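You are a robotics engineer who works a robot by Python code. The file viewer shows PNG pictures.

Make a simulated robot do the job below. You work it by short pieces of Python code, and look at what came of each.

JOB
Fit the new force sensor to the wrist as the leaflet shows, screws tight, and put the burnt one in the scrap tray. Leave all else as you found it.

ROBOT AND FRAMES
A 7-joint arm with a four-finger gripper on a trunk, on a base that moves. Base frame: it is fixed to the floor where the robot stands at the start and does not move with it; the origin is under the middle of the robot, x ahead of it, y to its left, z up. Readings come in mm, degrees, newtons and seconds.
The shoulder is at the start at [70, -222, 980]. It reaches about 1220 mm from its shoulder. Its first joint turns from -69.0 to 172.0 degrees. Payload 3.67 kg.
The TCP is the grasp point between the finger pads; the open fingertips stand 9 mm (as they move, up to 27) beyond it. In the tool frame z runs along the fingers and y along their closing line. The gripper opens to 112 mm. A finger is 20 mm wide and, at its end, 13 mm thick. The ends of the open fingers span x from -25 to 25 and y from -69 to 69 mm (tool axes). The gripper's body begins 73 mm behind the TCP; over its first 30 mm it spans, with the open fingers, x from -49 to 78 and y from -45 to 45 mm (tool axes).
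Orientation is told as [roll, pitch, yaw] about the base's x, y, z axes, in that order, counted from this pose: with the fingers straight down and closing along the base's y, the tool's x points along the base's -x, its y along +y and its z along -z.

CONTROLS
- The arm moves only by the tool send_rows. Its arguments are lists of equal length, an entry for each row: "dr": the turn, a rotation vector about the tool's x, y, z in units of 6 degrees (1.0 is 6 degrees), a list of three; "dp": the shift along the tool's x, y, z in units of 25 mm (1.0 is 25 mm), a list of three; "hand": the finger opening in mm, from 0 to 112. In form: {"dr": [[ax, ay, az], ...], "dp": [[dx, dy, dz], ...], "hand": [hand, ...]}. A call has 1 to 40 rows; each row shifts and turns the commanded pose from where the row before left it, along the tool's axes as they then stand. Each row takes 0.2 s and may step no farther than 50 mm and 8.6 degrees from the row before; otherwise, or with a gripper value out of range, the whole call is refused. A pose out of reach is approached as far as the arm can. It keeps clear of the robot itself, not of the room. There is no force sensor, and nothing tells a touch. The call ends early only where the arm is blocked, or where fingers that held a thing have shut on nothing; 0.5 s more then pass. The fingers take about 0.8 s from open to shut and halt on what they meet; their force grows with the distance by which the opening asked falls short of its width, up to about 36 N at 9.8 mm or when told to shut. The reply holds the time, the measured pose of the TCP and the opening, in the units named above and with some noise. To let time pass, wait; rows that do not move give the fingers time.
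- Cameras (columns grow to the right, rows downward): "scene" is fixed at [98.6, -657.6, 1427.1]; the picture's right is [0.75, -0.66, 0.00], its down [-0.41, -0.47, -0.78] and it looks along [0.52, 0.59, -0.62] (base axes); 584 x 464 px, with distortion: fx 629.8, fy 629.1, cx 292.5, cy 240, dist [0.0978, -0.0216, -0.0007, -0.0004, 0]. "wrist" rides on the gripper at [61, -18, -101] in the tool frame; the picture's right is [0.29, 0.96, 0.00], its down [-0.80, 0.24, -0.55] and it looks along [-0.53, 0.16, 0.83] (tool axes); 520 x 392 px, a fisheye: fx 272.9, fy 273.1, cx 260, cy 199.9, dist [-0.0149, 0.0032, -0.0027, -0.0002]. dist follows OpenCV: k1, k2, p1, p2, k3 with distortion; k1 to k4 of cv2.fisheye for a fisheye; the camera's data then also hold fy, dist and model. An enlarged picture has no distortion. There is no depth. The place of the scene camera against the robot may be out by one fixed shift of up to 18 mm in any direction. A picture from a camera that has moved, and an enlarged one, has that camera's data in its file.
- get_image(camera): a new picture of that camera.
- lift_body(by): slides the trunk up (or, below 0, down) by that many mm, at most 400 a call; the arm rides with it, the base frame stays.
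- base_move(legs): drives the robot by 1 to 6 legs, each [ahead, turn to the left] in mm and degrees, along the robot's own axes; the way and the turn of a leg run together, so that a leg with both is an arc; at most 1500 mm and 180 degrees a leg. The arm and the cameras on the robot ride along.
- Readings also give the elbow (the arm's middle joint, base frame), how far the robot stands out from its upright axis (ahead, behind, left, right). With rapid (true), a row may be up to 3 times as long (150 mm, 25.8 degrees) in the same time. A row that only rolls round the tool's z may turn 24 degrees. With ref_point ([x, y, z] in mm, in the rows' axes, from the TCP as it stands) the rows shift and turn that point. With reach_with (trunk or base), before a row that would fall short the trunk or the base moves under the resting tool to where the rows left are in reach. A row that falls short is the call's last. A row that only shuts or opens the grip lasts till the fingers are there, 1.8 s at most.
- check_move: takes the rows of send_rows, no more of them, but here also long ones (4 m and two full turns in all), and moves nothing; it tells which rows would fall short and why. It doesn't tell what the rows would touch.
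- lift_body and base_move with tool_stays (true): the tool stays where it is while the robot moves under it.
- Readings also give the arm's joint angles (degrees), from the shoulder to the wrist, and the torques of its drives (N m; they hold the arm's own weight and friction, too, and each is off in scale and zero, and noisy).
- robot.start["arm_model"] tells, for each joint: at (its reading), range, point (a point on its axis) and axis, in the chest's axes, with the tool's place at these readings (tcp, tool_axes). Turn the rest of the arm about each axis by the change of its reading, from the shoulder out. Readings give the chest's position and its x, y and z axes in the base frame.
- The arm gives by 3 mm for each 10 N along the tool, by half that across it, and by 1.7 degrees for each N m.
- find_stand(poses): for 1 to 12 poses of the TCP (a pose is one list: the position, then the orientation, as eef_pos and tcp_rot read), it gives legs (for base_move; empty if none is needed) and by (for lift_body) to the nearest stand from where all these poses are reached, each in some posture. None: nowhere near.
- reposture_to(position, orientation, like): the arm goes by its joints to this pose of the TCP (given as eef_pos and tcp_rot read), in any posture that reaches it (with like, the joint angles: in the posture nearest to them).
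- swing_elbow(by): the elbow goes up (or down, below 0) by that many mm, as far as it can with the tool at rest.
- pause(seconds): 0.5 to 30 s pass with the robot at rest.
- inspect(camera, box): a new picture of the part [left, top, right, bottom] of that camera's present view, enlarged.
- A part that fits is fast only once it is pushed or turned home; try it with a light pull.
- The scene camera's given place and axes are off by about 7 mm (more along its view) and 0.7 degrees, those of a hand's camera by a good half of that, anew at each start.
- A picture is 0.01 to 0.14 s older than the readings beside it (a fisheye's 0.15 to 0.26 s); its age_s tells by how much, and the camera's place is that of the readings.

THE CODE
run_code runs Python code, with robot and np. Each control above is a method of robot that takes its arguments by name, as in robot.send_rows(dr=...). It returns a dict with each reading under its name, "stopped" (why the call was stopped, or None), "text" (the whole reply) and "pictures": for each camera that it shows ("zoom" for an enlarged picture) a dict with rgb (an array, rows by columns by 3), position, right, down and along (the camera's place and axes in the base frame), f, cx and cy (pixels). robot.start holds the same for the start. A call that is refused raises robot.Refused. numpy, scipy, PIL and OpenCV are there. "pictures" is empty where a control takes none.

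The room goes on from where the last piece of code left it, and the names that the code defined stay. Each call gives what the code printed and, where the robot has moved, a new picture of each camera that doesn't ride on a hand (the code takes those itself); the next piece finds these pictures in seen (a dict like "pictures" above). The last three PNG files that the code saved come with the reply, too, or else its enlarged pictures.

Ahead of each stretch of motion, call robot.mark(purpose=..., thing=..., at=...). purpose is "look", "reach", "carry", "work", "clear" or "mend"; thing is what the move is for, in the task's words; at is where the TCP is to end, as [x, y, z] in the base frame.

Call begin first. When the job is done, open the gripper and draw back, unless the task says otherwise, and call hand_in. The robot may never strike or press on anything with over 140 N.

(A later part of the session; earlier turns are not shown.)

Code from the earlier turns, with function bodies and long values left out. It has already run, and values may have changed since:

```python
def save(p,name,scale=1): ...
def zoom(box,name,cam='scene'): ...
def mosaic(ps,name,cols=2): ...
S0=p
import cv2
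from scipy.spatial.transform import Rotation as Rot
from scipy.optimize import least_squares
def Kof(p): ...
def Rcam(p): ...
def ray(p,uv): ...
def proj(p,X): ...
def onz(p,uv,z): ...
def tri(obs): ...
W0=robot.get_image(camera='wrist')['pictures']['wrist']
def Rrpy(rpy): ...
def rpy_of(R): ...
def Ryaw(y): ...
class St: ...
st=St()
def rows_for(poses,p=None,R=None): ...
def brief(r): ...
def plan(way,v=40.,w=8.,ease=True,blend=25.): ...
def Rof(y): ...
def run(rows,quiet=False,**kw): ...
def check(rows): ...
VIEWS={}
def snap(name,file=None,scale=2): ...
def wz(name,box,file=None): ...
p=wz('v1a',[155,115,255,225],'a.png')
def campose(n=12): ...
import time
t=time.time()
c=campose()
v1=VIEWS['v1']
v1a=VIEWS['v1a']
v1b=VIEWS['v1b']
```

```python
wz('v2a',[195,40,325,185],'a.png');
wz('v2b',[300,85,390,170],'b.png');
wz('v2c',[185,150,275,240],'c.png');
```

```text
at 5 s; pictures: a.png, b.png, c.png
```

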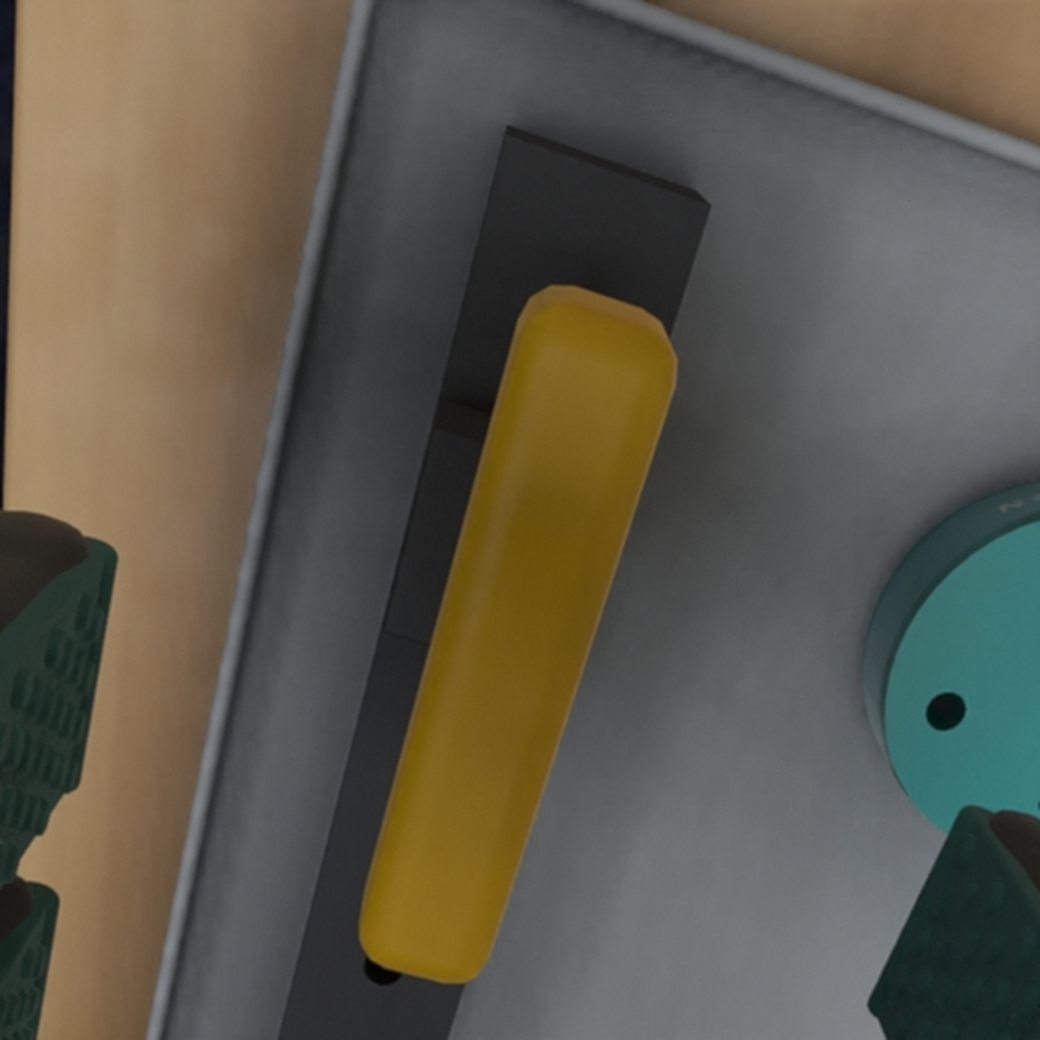

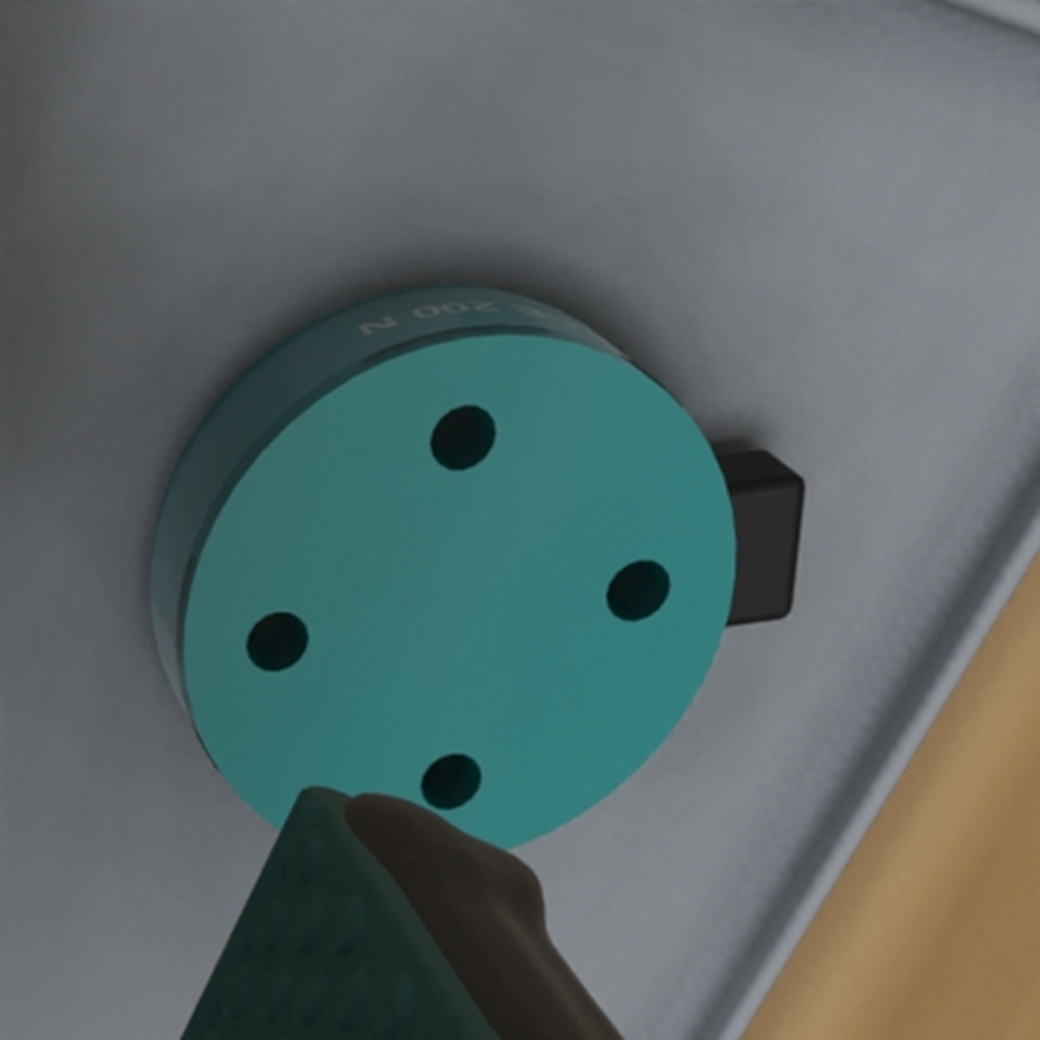

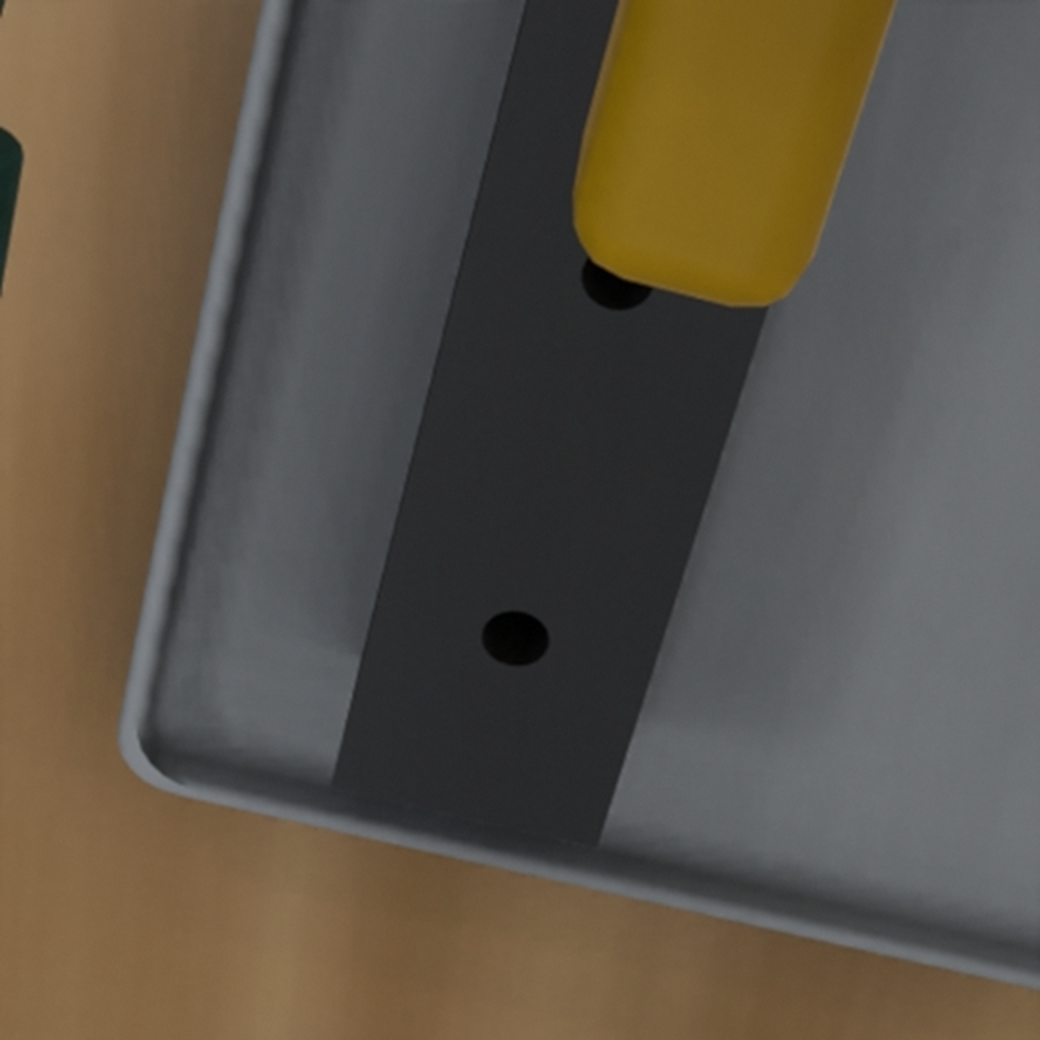

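```python
wz('v2d',[390,90,520,290],'a.png');
wz('v2e',[100,80,410,320],'b.png');
```

```text
at 5 s; pictures: a.png, b.png
```

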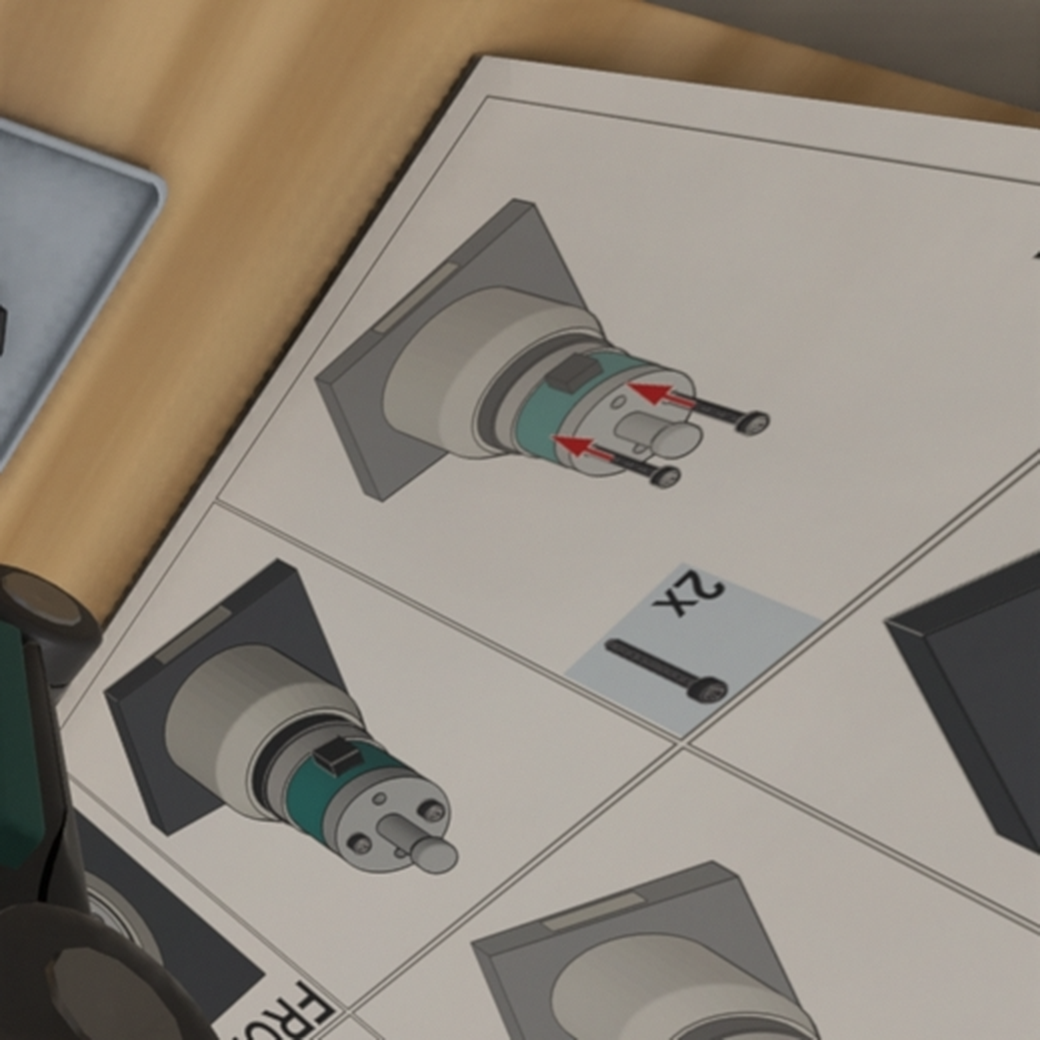

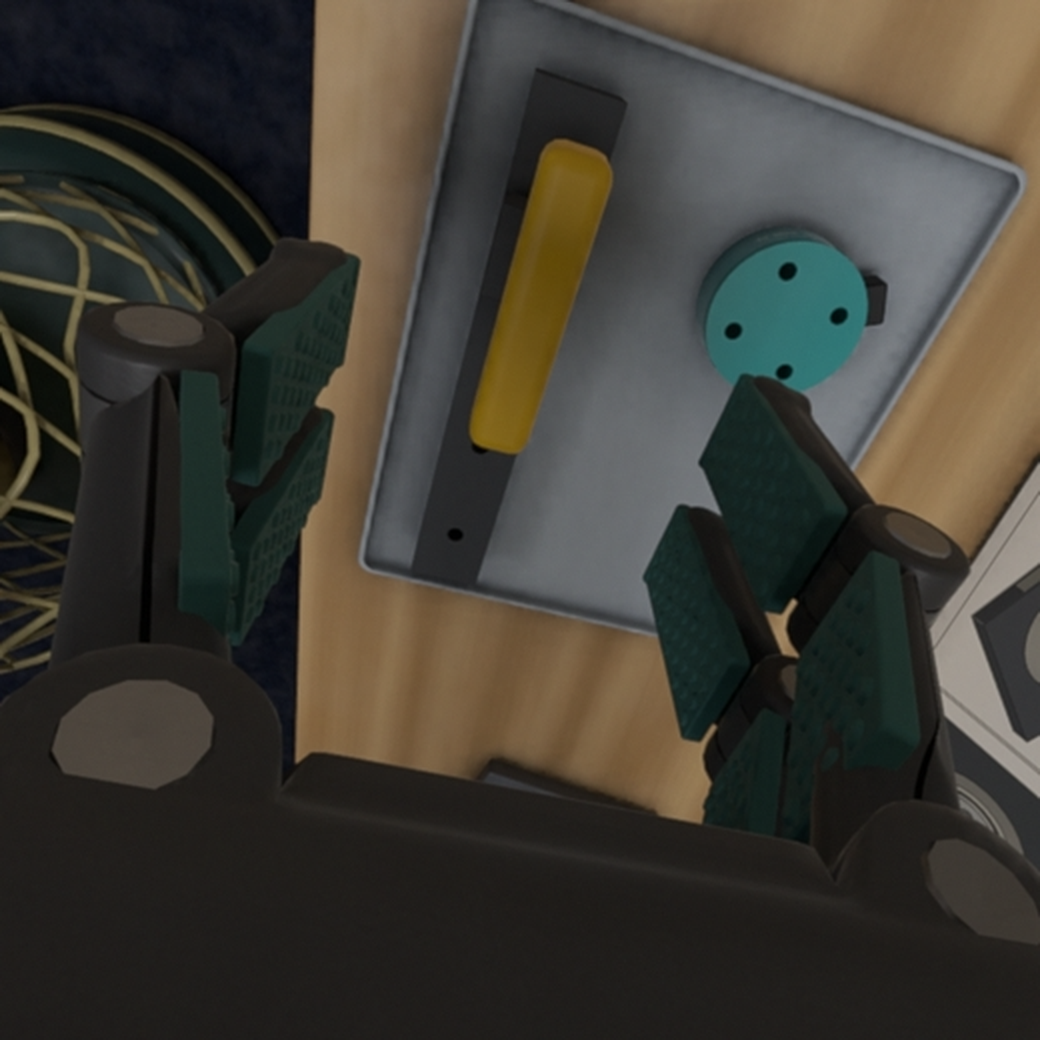

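```python
wz('v2f',[135,100,235,200],'a.png');
wz('v2g',[275,140,365,230],'b.png');
def sz(name,box,file=None):
    r=robot.inspect(camera='scene',box=[int(round(b)) for b in box]); p=r['pictures']['zoom']; p['scene']=True; VIEWS[name]=p
    if file: save(p,file,2)
    return p
p=sz('sA',[281,172,378,249],'c.png'); print(p['f'])
```

```text
3780.2
at 5 s; pictures: a.png, b.png, c.png
```

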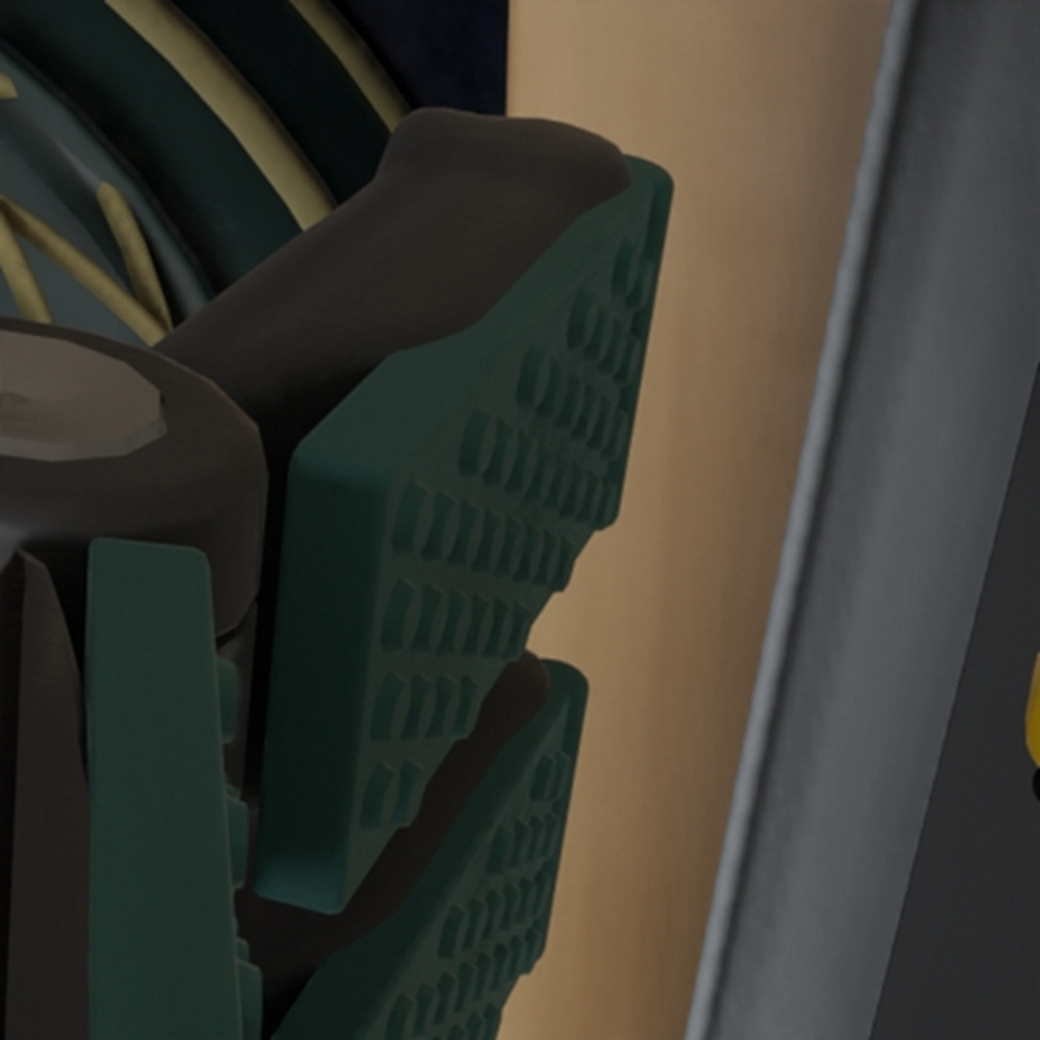

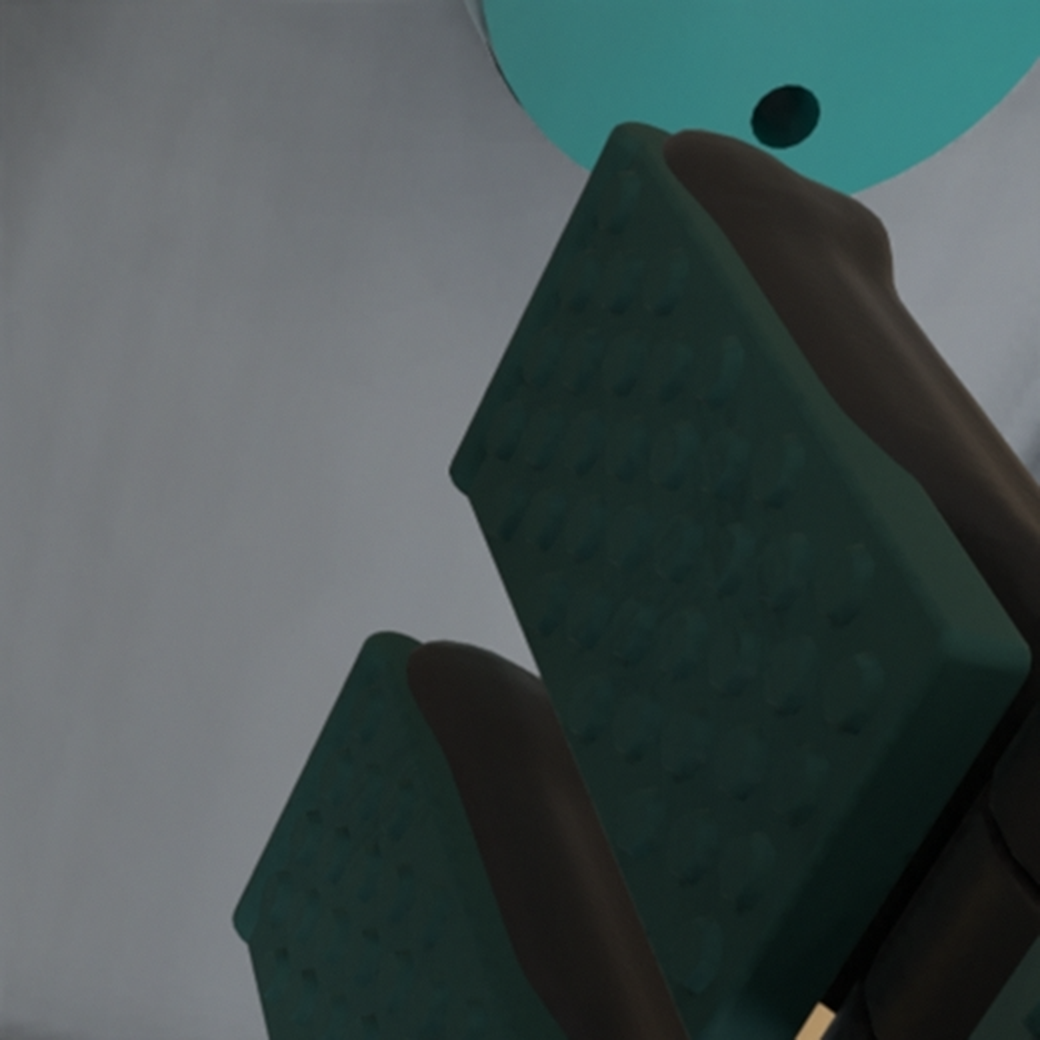

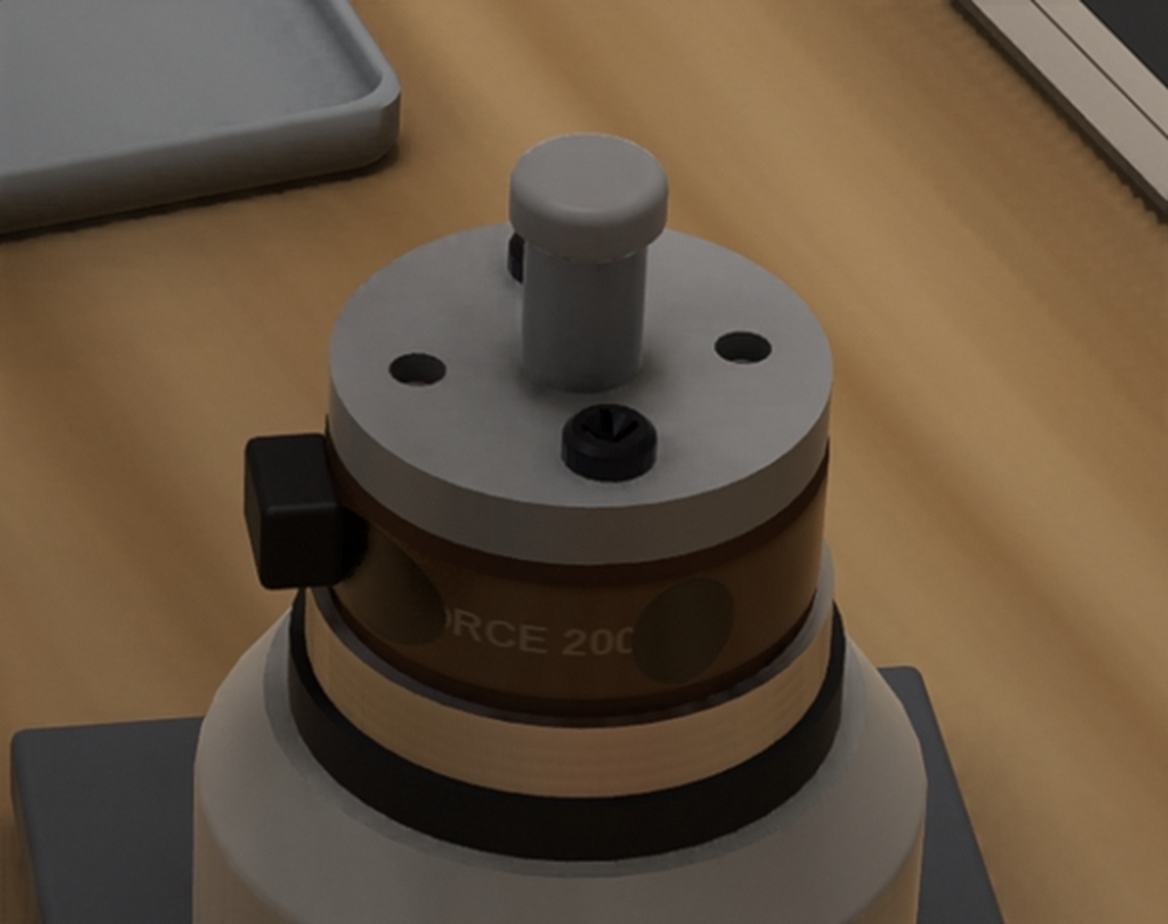

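```python
sz('sB',[190,115,320,210],'a.png');
sz('sC',[275,215,385,300],'b.png');
sz('sD',[290,50,400,160],'c.png');
```

```text
at 5 s; pictures: a.png, b.png, c.png
```

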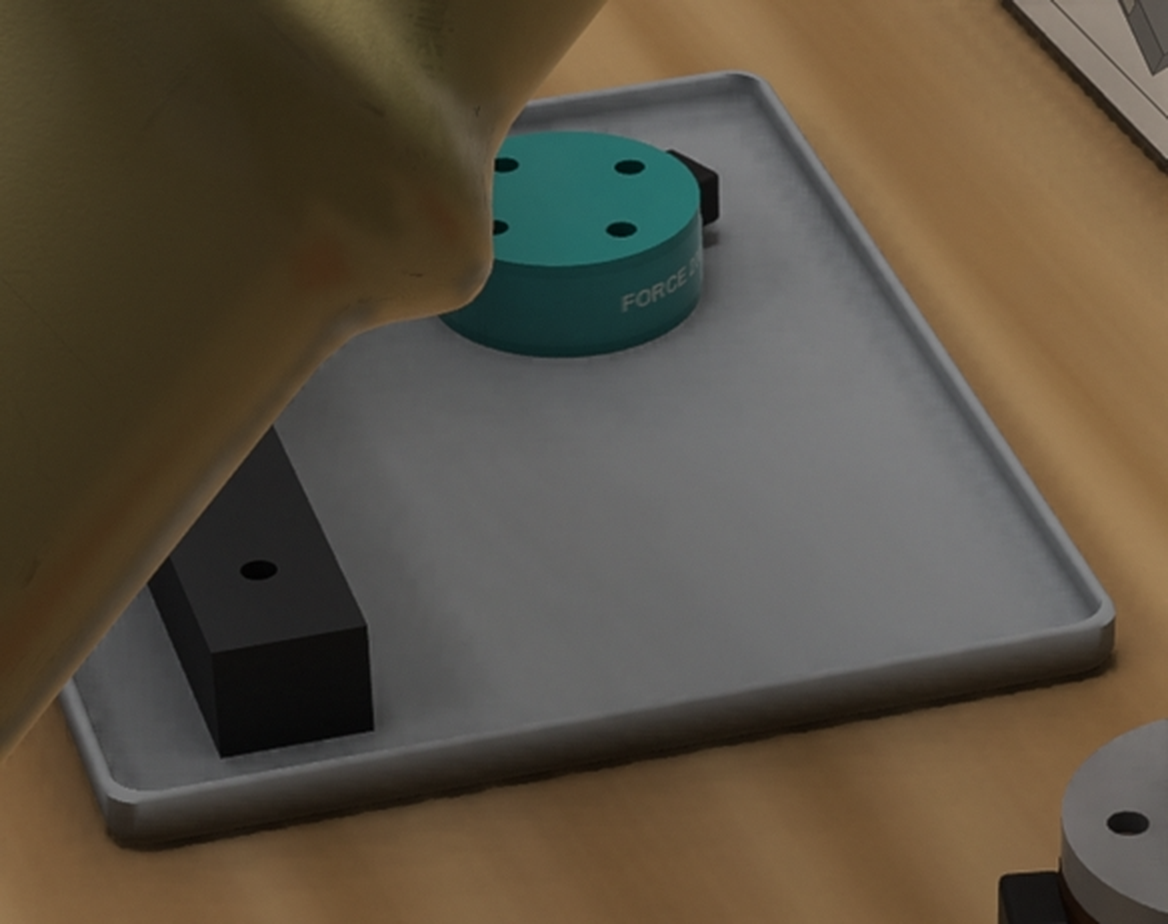

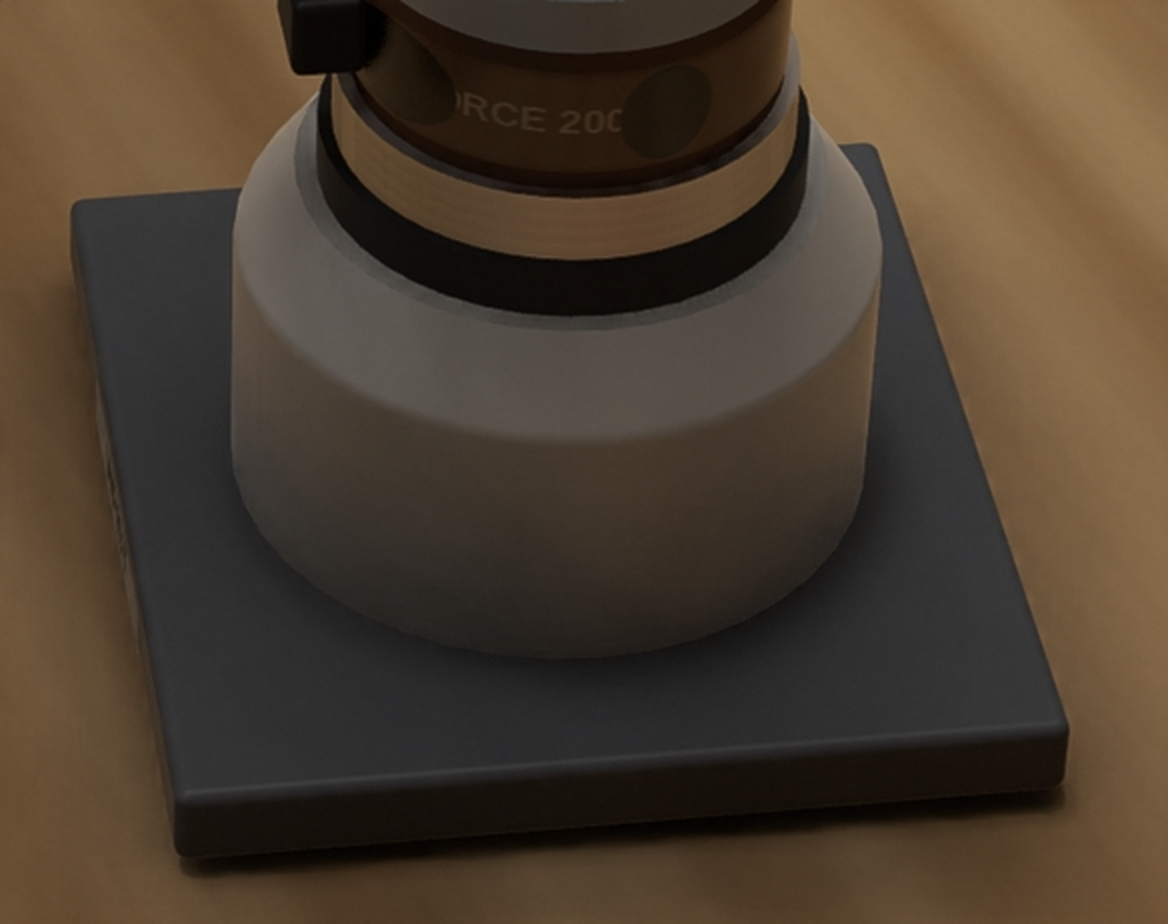

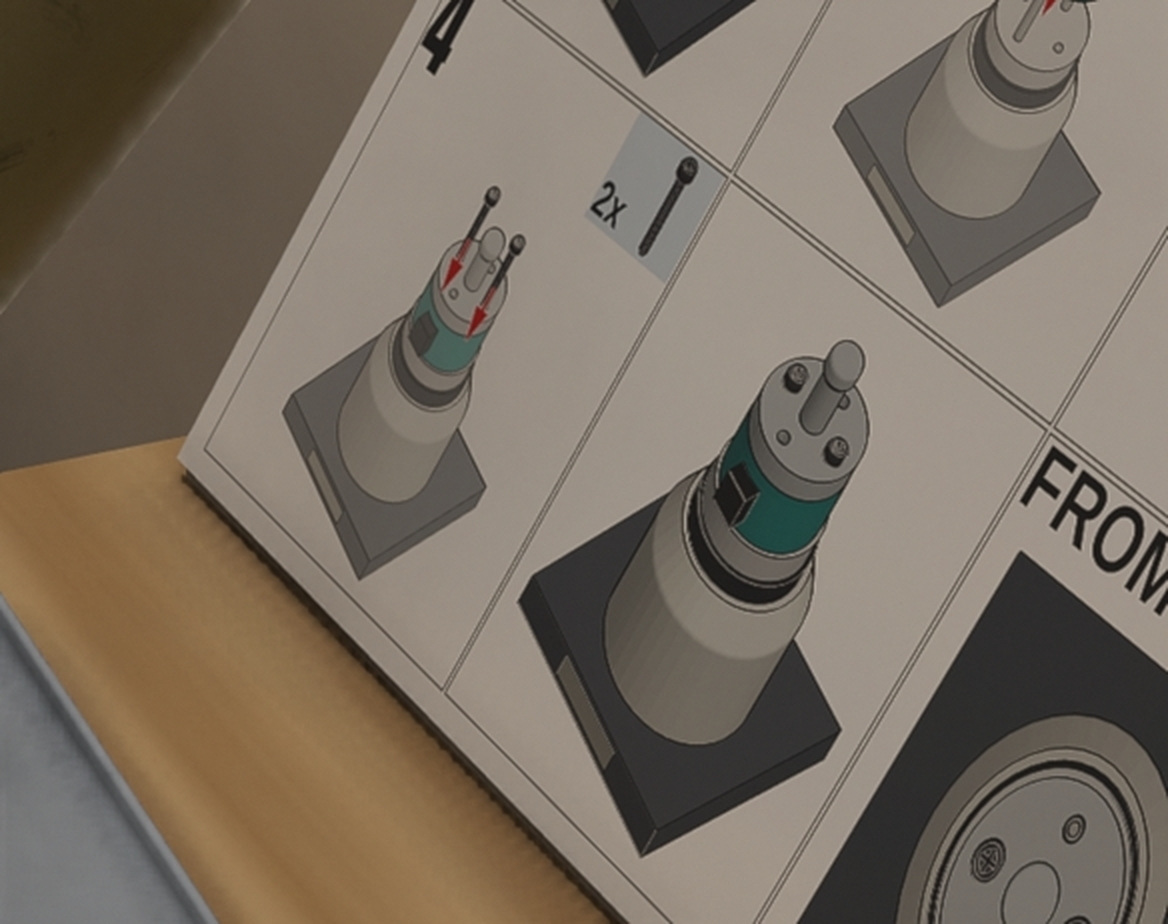

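```python
def orth(R):
    U,_,Vt=np.linalg.svd(R); return U@Vt
nom=[]
def addnom(p,r):
    Rt=Rrpy(r['tcp_rot']); nom.append((Rt.T@(np.array(p['position'])-r['eef_pos']),Rt.T@orth(Rcam(p))))
addnom(W0,robot.start); addnom(v1,dict(eef_pos=[558.8,309.4,1076.1],tcp_rot=[.1,-.1,-20.0])); addnom(VIEWS['v2'],st.last)
for a,b in nom: print(a,np.round(b.T,4).tolist())
tc=np.mean([a for a,b in nom],0); Rc=Rot.from_matrix([b for a,b in nom]).mean().as_matrix()
VIEWS['W0']=W0; S0['scene']=True; VIEWS['S0']=S0
def hole(name,xy,rad,show=False):
    """centre of a dark blob; xy, rad in 2x coords"""
    g=VIEWS[name]['rgb'].astype(np.float32).mean(2); k=6
    x,y=xy[0]/2,xy[1]/2; r=int(rad/2*1.6)+2; x0=max(0,int(x)-r); y0=max(0,int(y)-r)
    c=g[y0:int(y)+r+1,x0:int(x)+r+1]; c=cv2.resize(c,None,fx=k,fy=k,interpolation=cv2.INTER_CUBIC); c=cv2.GaussianBlur(c,(0,0),2)
    yy,xx=np.mgrid[:c.shape[0],:c.shape[1]]; d=np.hypot(xx/k+x0-x,yy/k+y0-y)
    ins=np.percentile(c[d<rad/2*.5],80); out=np.median(c[(d>rad/2*1.2)&(d<rad/2*1.5)])
    m=(c<(ins+out)/2).astype(np.uint8); cs,_=cv2.findContours(m,cv2.RETR_EXTERNAL,cv2.CHAIN_APPROX_NONE)
    cs=[q for q in cs if cv2.pointPolygonTest(q,((x-x0)*k,(y-y0)*k),False)>0]
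    (ex,ey),(a,b),_=cv2.fitEllipse(cs[0]); res=(2*((ex+.5)/k+x0),2*((ey+.5)/k+y0))
    if show: print(name,xy,np.round(res,1),round(a/k*2,1),round(b/k*2,1))
    return res
OBS=[]   # (view, landmark, xy in 2x coords, sigma px 2x)
def ob(v,l,xy,s=2.): OBS.append((v,l,tuple(xy),s))
def oh(v,l,xy,rad,s=1.): ob(v,l,hole(v,xy,rad,True),s)
def px(xy): return np.array(xy,float)/2-.5
# new sensor holes: nP plug side, nO opposite, nL +y, nR -y
oh('v1a','nO',(461,753),18);oh('v1a','nP',(509,925),17);oh('v1a','nR',(383,850),18);oh('v1a','nL',(589,832),18)
oh('v2b','nO',(277,641),31);oh('v2b','nP',(638,590),32);oh('v2b','nR',(451,781),29);oh('v2b','nL',(463,437),33)
oh('sB','nP',(629,167),15);oh('sB','nR',(621,230),15)
oh('sB','h2',(258,570),18);oh('v2c','h2',(516,638),33)
ob('v1a','h1',(103,228));ob('v2c','h1',(617,279),3);ob('S0','h1',(426,323),1.5)
ob('v1a','rkA',(931,398));ob('v2a','rkA',(506,133));ob('v1a','rkB',(878,555));ob('v2a','rkB',(711,206))
ob('v1a','rkA0',(937,343));ob('v2a','rkA0',(509,126),3)
ob('v2c','rkC',(331,783),3);ob('sB','rkC',(212,653));ob('v2c','rkD',(599,847),3);ob('sB','rkD',(367,625))
ob('v1a','bkA',(708,381));ob('v2a','bkA',(434,426),3);ob('v1a','bkB',(516,322));ob('v2a','bkB',(385,630),3)
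ob('v2d','lf1',(487,96));ob('sD','lf1',(204,450));ob('v2d','lf2',(215,500));ob('sD','lf2',(444,691));ob('v2d','lf3',(684,745));ob('sD','lf3',(732,175));ob('v2d','lf4',(346,1011));ob('sD','lf4',(1052,427))
ob('v1b','pF',(18,619),3);oh('sA','pF',(417,369),28);oh('v1b','pB',(52,744),18,2);oh('sA','pB',(743,347),28)
ob('v1b','bs1',(703,481),4);ob('sC','bs1',(76,202),4);ob('v1b','bs2',(686,776),4);ob('sC','bs2',(875,145),4);ob('v1b','bs3',(148,239),4);ob('sC','bs3',(180,799),4)
FING=[('v2f',(674,178),'a',-1),('v2f',(616,525),'b',-1),('v2f',(589,677),'-b',-1),('v2f',(543,968),'-a',-1),
      ('v2g',(616,122),'a',1),('v2g',(448,473),'b',1),('v2g',(369,632),'-b',1),('v2g',(231,921),'-a',1)]
def stopkey(p): return tuple(np.round(np.r_[p['position'],p['along']],4))
def camray(p,xy):
    q=dict(p); q['right'],q['down'],q['along']=np.eye(3); return ray(q,px(xy))
CAL=dict(w=np.zeros(6),s=np.zeros(6),stops={},L={})
def ex(v): return Rot.from_rotvec(np.radians(v)).as_matrix()
def truecam(p,w=None,s=None,e=None):
    R=orth(Rcam(p)); o=np.array(p['position'],float)
    if p.get('scene'):
        s=CAL['s'] if s is None else s
        return o+s[:3],R@ex(s[3:])
    w=CAL['w'] if w is None else w
    if e is None: e=CAL['stops'].get(stopkey(p),np.zeros(6))
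    Rt=R@Rc.T; pt=o-Rt@tc; Rt=ex(e[3:])@Rt; pt=pt+e[:3]
    return pt+Rt@(tc+w[:3]),Rt@ex(w[3:])@Rc
def toolpose(p):
    e=CAL['stops'].get(stopkey(p),np.zeros(6)); Rt=orth(Rcam(p))@Rc.T; pt=np.array(p['position'])-Rt@tc
    return pt+e[:3],ex(e[3:])@Rt
def C(name):
    p=VIEWS[name] if isinstance(name,str) else name; q=dict(p); o,R=truecam(p); q['position']=o; q['right'],q['down'],q['along']=R.T; return q
def CT(name):
    q=dict(VIEWS[name]); w=CAL['w']; q['position']=tc+w[:3]; q['right'],q['down'],q['along']=(ex(w[3:])@Rc).T; return q
LEVEL=[['nO','nP','nR','nL'],['h1','h2','rkA','rkB','rkC','rkD'],['bkA','bkB'],['pF','pB'],['bs1','bs2','bs3'],['lf1','lf2'],['lf3','lf4']]
EXTRA=[]
def BA(sp=.25,sr=.06,usef=True,verbose=True):
    cnt={}
    for v,l,xy,s in OBS: cnt.setdefault(l,set()).add(stopkey(VIEWS[v]))
    names=[l for l in cnt if len(cnt[l])>1]; O=[o for o in OBS if o[1] in names]
    keys=sorted({stopkey(VIEWS[v]) for v,*_ in O if not VIEWS[v].get('scene')})
    L0=[CAL['L'][l] if l in CAL['L'] else tri([(C(v),px(xy)) for v,ll,xy,s in O if ll==l])[0] for l in names]
    rays=np.array([camray(VIEWS[v],xy) for v,l,xy,s in O]); sig=np.array([np.hypot(s/2/VIEWS[v]['f'],1e-4) for v,l,xy,s in O])
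    li=np.array([names.index(o[1]) for o in O]); rep={}
    for v,*_ in O: rep.setdefault(stopkey(VIEWS[v]),VIEWS[v])
    rk=list(rep); ci=np.array([rk.index(stopkey(VIEWS[o[0]])) for o in O])
    fr=np.array([camray(VIEWS[v],xy) for v,xy,_,_ in FING])
    def unpack(x): return x[:6],x[6:12],x[12:16],x[16:16+6*len(keys)].reshape(-1,6),x[16+6*len(keys):].reshape(-1,3)
    def f(x,det=False):
        w,s,g,E,L=unpack(x)
        cams=[truecam(rep[k],w,s,None if rep[k].get('scene') else E[keys.index(k)]) for k in rk]
        o=np.array([c[0] for c in cams])[ci];R=np.array([c[1] for c in cams])[ci]
        d=np.einsum('nij,ni->nj',R,L[li]-o); dist=np.linalg.norm(d,axis=1); d/=dist[:,None]
        r=(d-rays)/sig[:,None]
        xs={'a':g[0],'b':g[1],'-b':-g[1],'-a':-g[0]}
        F=np.array([[xs[k],sg*g[2],g[3]] for _,_,k,sg in FING]); dd=(F-tc-w[:3])@(ex(w[3:])@Rc); dd/=np.linalg.norm(dd,axis=1)[:,None]
        rf=(dd-fr)*135/(.25 if usef else 50)
        if det: return np.linalg.norm(r,axis=1),np.linalg.norm(d-rays,axis=1)*dist,np.linalg.norm(dd-fr,axis=1)*135
        lv=[]
        for grp in LEVEL:
            z=np.array([L[names.index(l),2] for l in grp if l in names])
            if len(z): lv+=list((z-z.mean())/.15)
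        LD=dict(zip(names,L))
        for fn in EXTRA: lv+=list(fn(LD))
        return np.r_[r.ravel(),rf.ravel(),lv,w[:3]/3,w[3:]/.4,s[:3]/15,s[3:]/.7,(E[:,:3]/sp).ravel(),(E[:,3:]/sr).ravel(),(g-[25,5,35,20])/[1,1,1.5,10]]
    x0=np.r_[CAL['w'],CAL['s'],25,5,35,20,np.zeros(6*len(keys)),np.ravel(L0)]
    so=least_squares(f,x0,loss='soft_l1',f_scale=2.)
    w,s,g,E,L=unpack(so.x); sd=np.sqrt(np.diag(np.linalg.inv(so.jac.T@so.jac))); sw,ss,sg,sE,sL=unpack(sd)
    CAL.update(w=w,s=s,g=g,stops=dict(zip(keys,E)),L=dict(zip(names,L)),sL=dict(zip(names,sL)))
    a,b,c=f(so.x,True)
    print('cost',round(so.cost,1),'n',len(O),'w',w,'+-',sw,'\ns',s,'+-',ss,'g',g,'fing',c)
    for o,aa,bb in zip(O,a,b):
        if aa>2.5: print('  res',o[0],o[1],round(aa,1),round(bb,2))
    if verbose:
        print(E)
        for n,l,q in zip(names,L,sL): print(n,l,q)
BA(usef=False,verbose=False);BA()
```

```text
[  61.92  -16.7  -102.11] [[0.2867, 0.958, -0.0025], [-0.7986, 0.2376, -0.553], [-0.5292, 0.1605, 0.8332]]
[  62.02  -16.93 -101.14] [[0.2886, 0.9575, -0.0014], [-0.798, 0.2397, -0.553], [-0.5291, 0.1607, 0.8332]]
[ 63.1  -19.22 -99.92] [[0.2887, 0.9574, -0.004], [-0.7981, 0.2383, -0.5534], [-0.5289, 0.163, 0.8329]]
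v1a (461, 753) [461.8 754. ] 29.5 36.9
v1a (509, 925) [509.1 925.5] 26.9 34.9
v1a (383, 850) [383.5 850.6] 27.9 36.1
v1a (589, 832) [589.  832.9] 28.5 35.8
v2b (277, 641) [277.4 641.8] 55.2 64.0
v2b (638, 590) [638.2 590.7] 54.0 67.9
v2b (451, 781) [451.  781.7] 51.3 62.5
v2b (463, 437) [463.  437.9] 58.1 69.9
sB (629, 167) [629.7 167.3] 14.1 30.0
sB (621, 230) [621.4 229.7] 14.6 29.9
sB (258, 570) [258.6 570.3] 19.2 36.6
v2c (516, 638) [515.6 638.4] 53.8 66.3
sA (417, 369) [417.7 369.7] 31.9 57.0
v1b (52, 744) [ 52.8 744.6] 15.6 38.3
sA (743, 347) [743.1 347.7] 31.3 56.6
cost 6.9 n 47 w [ 2.39  1.21 -0.73 -0.37  0.04 -0.06] +- [1.48 1.22 2.99 0.16 0.17 0.33] 
s [-11.02  11.32 -20.43   0.03  -0.35  -0.13] +- [ 7.21 10.44  5.98  0.2   0.36  0.33] g [25.    5.   34.99 20.43] fing [2.01 2.75 3.12 2.82 2.44 2.86 3.04 3.17]
cost 9.2 n 47 w [ 2.48  1.08 -1.23 -0.35  0.06 -0.23] +- [0.97 0.53 2.94 0.12 0.14 0.15] 
s [ -8.63   9.75 -19.54   0.01  -0.47  -0.23] +- [4.83 7.47 5.27 0.19 0.3  0.27] g [25.    4.97 35.01 26.19] fing [0.07 0.15 0.29 0.34 0.17 0.11 0.06 0.03]
[[-0.01 -0.01  0.01  0.    0.   -0.05]
 [ 0.01  0.01 -0.01 -0.01 -0.    0.05]]
nO [712.42 204.85 821.95] [0.69 0.67 3.46]
nP [750.28 206.42 821.96] [0.92 0.73 3.46]
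nR [732.16 186.72 821.93] [0.82 0.75 3.46]
nL [730.56 224.54 821.95] [0.78 0.66 3.46]
h2 [596.1  127.08 823.49] [0.51 0.88 3.38]
h1 [613.28 168.36 823.48] [0.45 0.68 3.37]
rkA [649.09 293.51 823.43] [0.48 0.57 3.37]
rkB [676.69 282.1  823.44] [0.56 0.59 3.37]
rkA0 [649.68 293.45 798.7 ] [0.66 0.6  3.66]
rkC [572.87 110.08 823.42] [0.65 1.03 3.38]
rkD [600.42  98.31 823.45] [0.61 1.08 3.38]
bkA [635.78 261.01 842.24] [0.47 0.51 3.3 ]
bkB [624.76 233.71 842.23] [0.45 0.52 3.3 ]
lf1 [899.62 259.36 807.1 ] [2.06 1.24 3.68]
lf2 [859.87 131.68 807.08] [1.8  1.36 3.67]
lf3 [923.01 111.38 920.43] [2.16 1.67 3.34]
lf4 [882.3  -17.4  920.41] [1.99 2.28 3.34]
pF [ 582.34 -129.54  906.44] [1.31 2.31 3.36]
pB [ 613.67 -151.06  906.42] [1.37 2.51 3.36]
bs1 [585.21 -52.82 807.27] [1.27 1.93 3.69]
bs2 [ 682.93 -120.06  807.27] [1.71 2.44 3.69]
bs3 [ 512.91 -159.27  807.27] [1.5  2.58 3.69]
at 5 s; pictures: none, as the robot has not moved
```

```python
print(VIEWS['v2']['position'],VIEWS['v2g']['position'],st.last['eef_pos'])
for i in range(3):
    r=robot.pause(seconds=0.5); p=robot.get_image(camera='wrist')['pictures']['wrist']
    Rt=orth(Rcam(p))@Rc.T
    print(r['time'],r['eef_pos'],r['tcp_rot'],r['joint angles'],r['chest position'],r['robot x, y, heading'],'| cam',p['position'],p['position']-Rt@[61,-18,-101],rpy_of(Rt))
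```

```text
[ 649.6  303.9 1085.6] [ 649.6  303.9 1085.6] [641.9, 238.2, 985.8]
5.6 [641.9, 238.2, 986.1] [-0.2, -0.2, -113.0] [125.4, 3.2, 73.4, 88.3, 126.6, 79.5, 9.1] [-0.5, 0.1, 979.8] [1.8, -1.0, -0.0] | cam [ 649.3  303.4 1086.5] [641.73 240.1  985.59] [  -0.22   -0.15 -112.86]
6.1 [641.8, 238.3, 986.0] [-0.2, -0.2, -113.0] [125.4, 3.2, 73.4, 88.3, 126.6, 79.5, 9.1] [-0.5, 0.1, 979.8] [1.8, -1.0, -0.0] | cam [ 649.2  303.5 1086.5] [641.66 240.19 985.6 ] [  -0.22   -0.15 -112.84]
6.6 [641.8, 238.3, 986.0] [-0.2, -0.2, -113.0] [125.4, 3.2, 73.4, 88.3, 126.6, 79.5, 9.1] [-0.5, 0.1, 979.8] [1.8, -1.0, -0.0] | cam [ 649.2  303.5 1086.5] [641.66 240.19 985.6 ] [  -0.22   -0.15 -112.84]
at 7 s; pictures: scene
```

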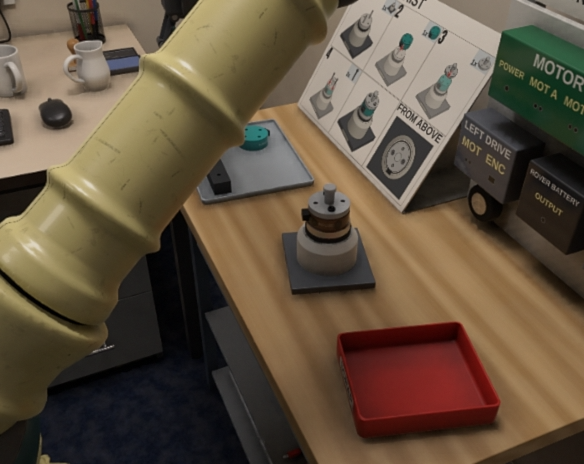

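```python
def snap(name,file=None,scale=2):
    p=robot.get_image(camera='wrist')['pictures']['wrist']; p['rd']=(np.array(st.last['eef_pos']),Rrpy(st.last['tcp_rot'])); p['cmd']=(st.p.copy(),st.R.copy()); VIEWS[name]=p
    if file: save(p,file,scale)
    return p
def wz(name,box,file=None):
    p=robot.inspect(camera='wrist',box=[int(round(b)) for b in box])['pictures']['zoom']; p['rd']=(np.array(st.last['eef_pos']),Rrpy(st.last['tcp_rot'])); p['cmd']=(st.p.copy(),st.R.copy()); VIEWS[name]=p
    if file: save(p,file,2)
    return p
wz('v3a',[195,40,325,185]);wz('v3b',[300,85,390,170]);wz('v3c',[185,150,275,240])
def P2(name,X): return (proj(C(name),X)+.5)*2
for l,v,r in (('nO','v3b',31),('nP','v3b',32),('nR','v3b',29),('nL','v3b',33),('h2','v3c',33)):
    e=P2(v,CAL['L'][l]); hole(v,e,r,True); print('   before',[o[2] for o in OBS if o[1]==l and o[0].startswith('v2')])
# rounded-box fit to the handle's outline
def ymask(name):
    a=VIEWS[name]['rgb'].astype(np.float32); a=cv2.resize(a,None,fx=2,fy=2,interpolation=cv2.INTER_CUBIC)
    y=(a[...,0]-a[...,2]); m=((y>45)&(a[...,2]/(a[...,0]+1)<.62)).astype(np.uint8)
    return m
def outline(name,seed):
    m=ymask(name); cs,_=cv2.findContours(m,cv2.RETR_EXTERNAL,cv2.CHAIN_APPROX_NONE)
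    return [q for q in cs if cv2.pointPolygonTest(q,seed,False)>0][0][:,0,:].astype(float)+.5
OL={'v1a':outline('v1a',(520,580)),'v2a':outline('v2a',(520,600))}
def boxres(x,OLs,camf=C):
    c=x[:3];R=ex([0,0,x[3]]);h=x[4:7];r=x[7]
    cor=np.array([[i,j,k] for i in(-1,1) for j in(-1,1) for k in(-1,1)])*(h-r)@R.T+c; out=[]
    for n,pts in OLs.items():
        q=camf(n)
        for a in np.radians(np.arange(0,360,6)):
            u=np.array([np.cos(a),np.sin(a)]); s=pts[np.argmax(pts@u)]; t=np.array([-u[1],u[0]])
            d=ray(q,px([s-50*t,s+50*t,s+50*u])); nn=np.cross(d[0],d[1]); nn/=np.linalg.norm(nn); nn*=np.sign(nn@d[2])
            out.append(((cor-q['position'])@nn).max()+r)
    return np.array(out)
so=least_squares(boxres,[644,241,890,67,42,9,9,4],args=(OL,),loss='soft_l1',f_scale=.2); print(so.x,np.std(so.fun))
print(onz(C('v1a'),px((589,440)),842.2))
```

```text
v3b [275.59 638.72] [276.3 643.6] 55.3 64.1
   before [(277.3987121582031, 641.7977193196615)]
v3b [635.49 588.42] [637.4 592.5] 54.1 67.9
   before [(638.2158050537109, 590.7028299967448)]
v3b [448.57 778.93] [450.2 783.6] 51.2 62.5
   before [(451.0297342936198, 781.6761016845703)]
v3b [461.13 435.37] [462.  439.5] 58.2 70.0
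   before [(463.0346984863281, 437.8886464436849)]
v3c [513.39 631.31] [514.1 641.1] 53.7 66.2
   before [(515.6329243977865, 638.4090169270834)]
[643.31 240.88 885.94  67.22  41.71   8.84   9.72   4.99] 0.10533091716524492
[644.45 241.43 842.2 ]
at 7 s; pictures: 060_zoom.png, 061_zoom.png, 062_zoom.png
```

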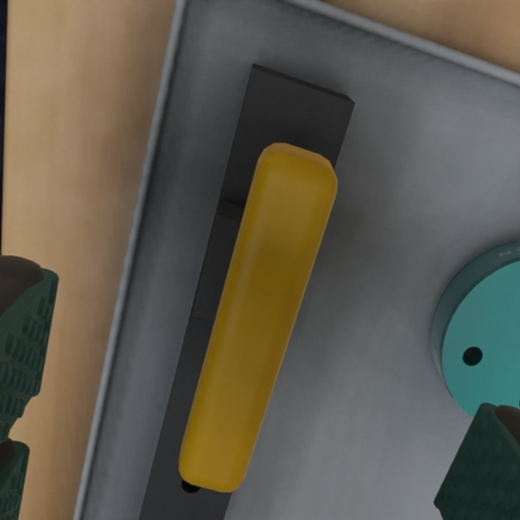

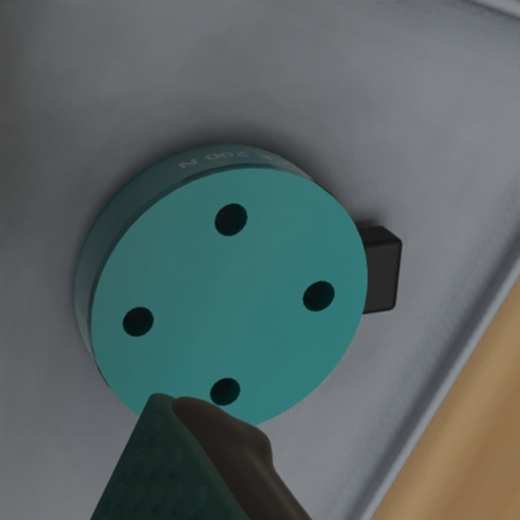

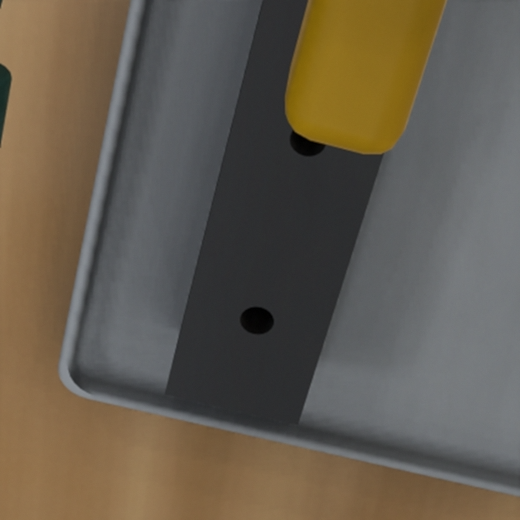

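```python
q=CT('W0')
pts=[((293,217),25,-1),((749,347),25,1),((713,406),5,1),((697,436),-5,1),((665,485),-25,1),((286,290),5,-1),((280,329),-5,-1),((277,393),-25,-1)]
so=least_squares(lambda g:np.ravel([proj(q,[x,s*g[0],g[1]])-px(xy) for xy,x,s in pts]),[56,9]); print(so.x,so.fun)
q=CT('v1c')
pts=[((431,254),25,-1),((416,452),5,-1),((406,544),-5,-1),((394,708),-25,-1)]
so=least_squares(lambda g:np.ravel([proj(q,[x,s*g[0],g[1]])-px(xy) for xy,x,s in pts]),[50,15]); print(so.x,so.fun)
print(tc,tc+CAL['w'][:3])
for n in ('v1','v2'): 
    a,b=toolpose(VIEWS[n]); print(a,rpy_of(b))
```

```text
[56.89 13.15] [ 0.3  -0.85 -0.52 -1.96  0.43 -0.14  0.23 -0.79  0.76  0.66 -0.98  1.79  0.41  0.19 -0.1   0.43]
[50.93 18.58] [ 0.35 -0.52 -0.74  2.    0.48  0.66 -0.24 -1.96]
[  62.35  -17.62 -101.06] [  64.83  -16.53 -102.28]
[ 559.3   309.84 1076.18] [  0.03  -0.1  -20.02]
[640.91 239.47 984.69] [  -0.21   -0.2  -113.01]
at 7 s; pictures: none, as the robot has not moved
```

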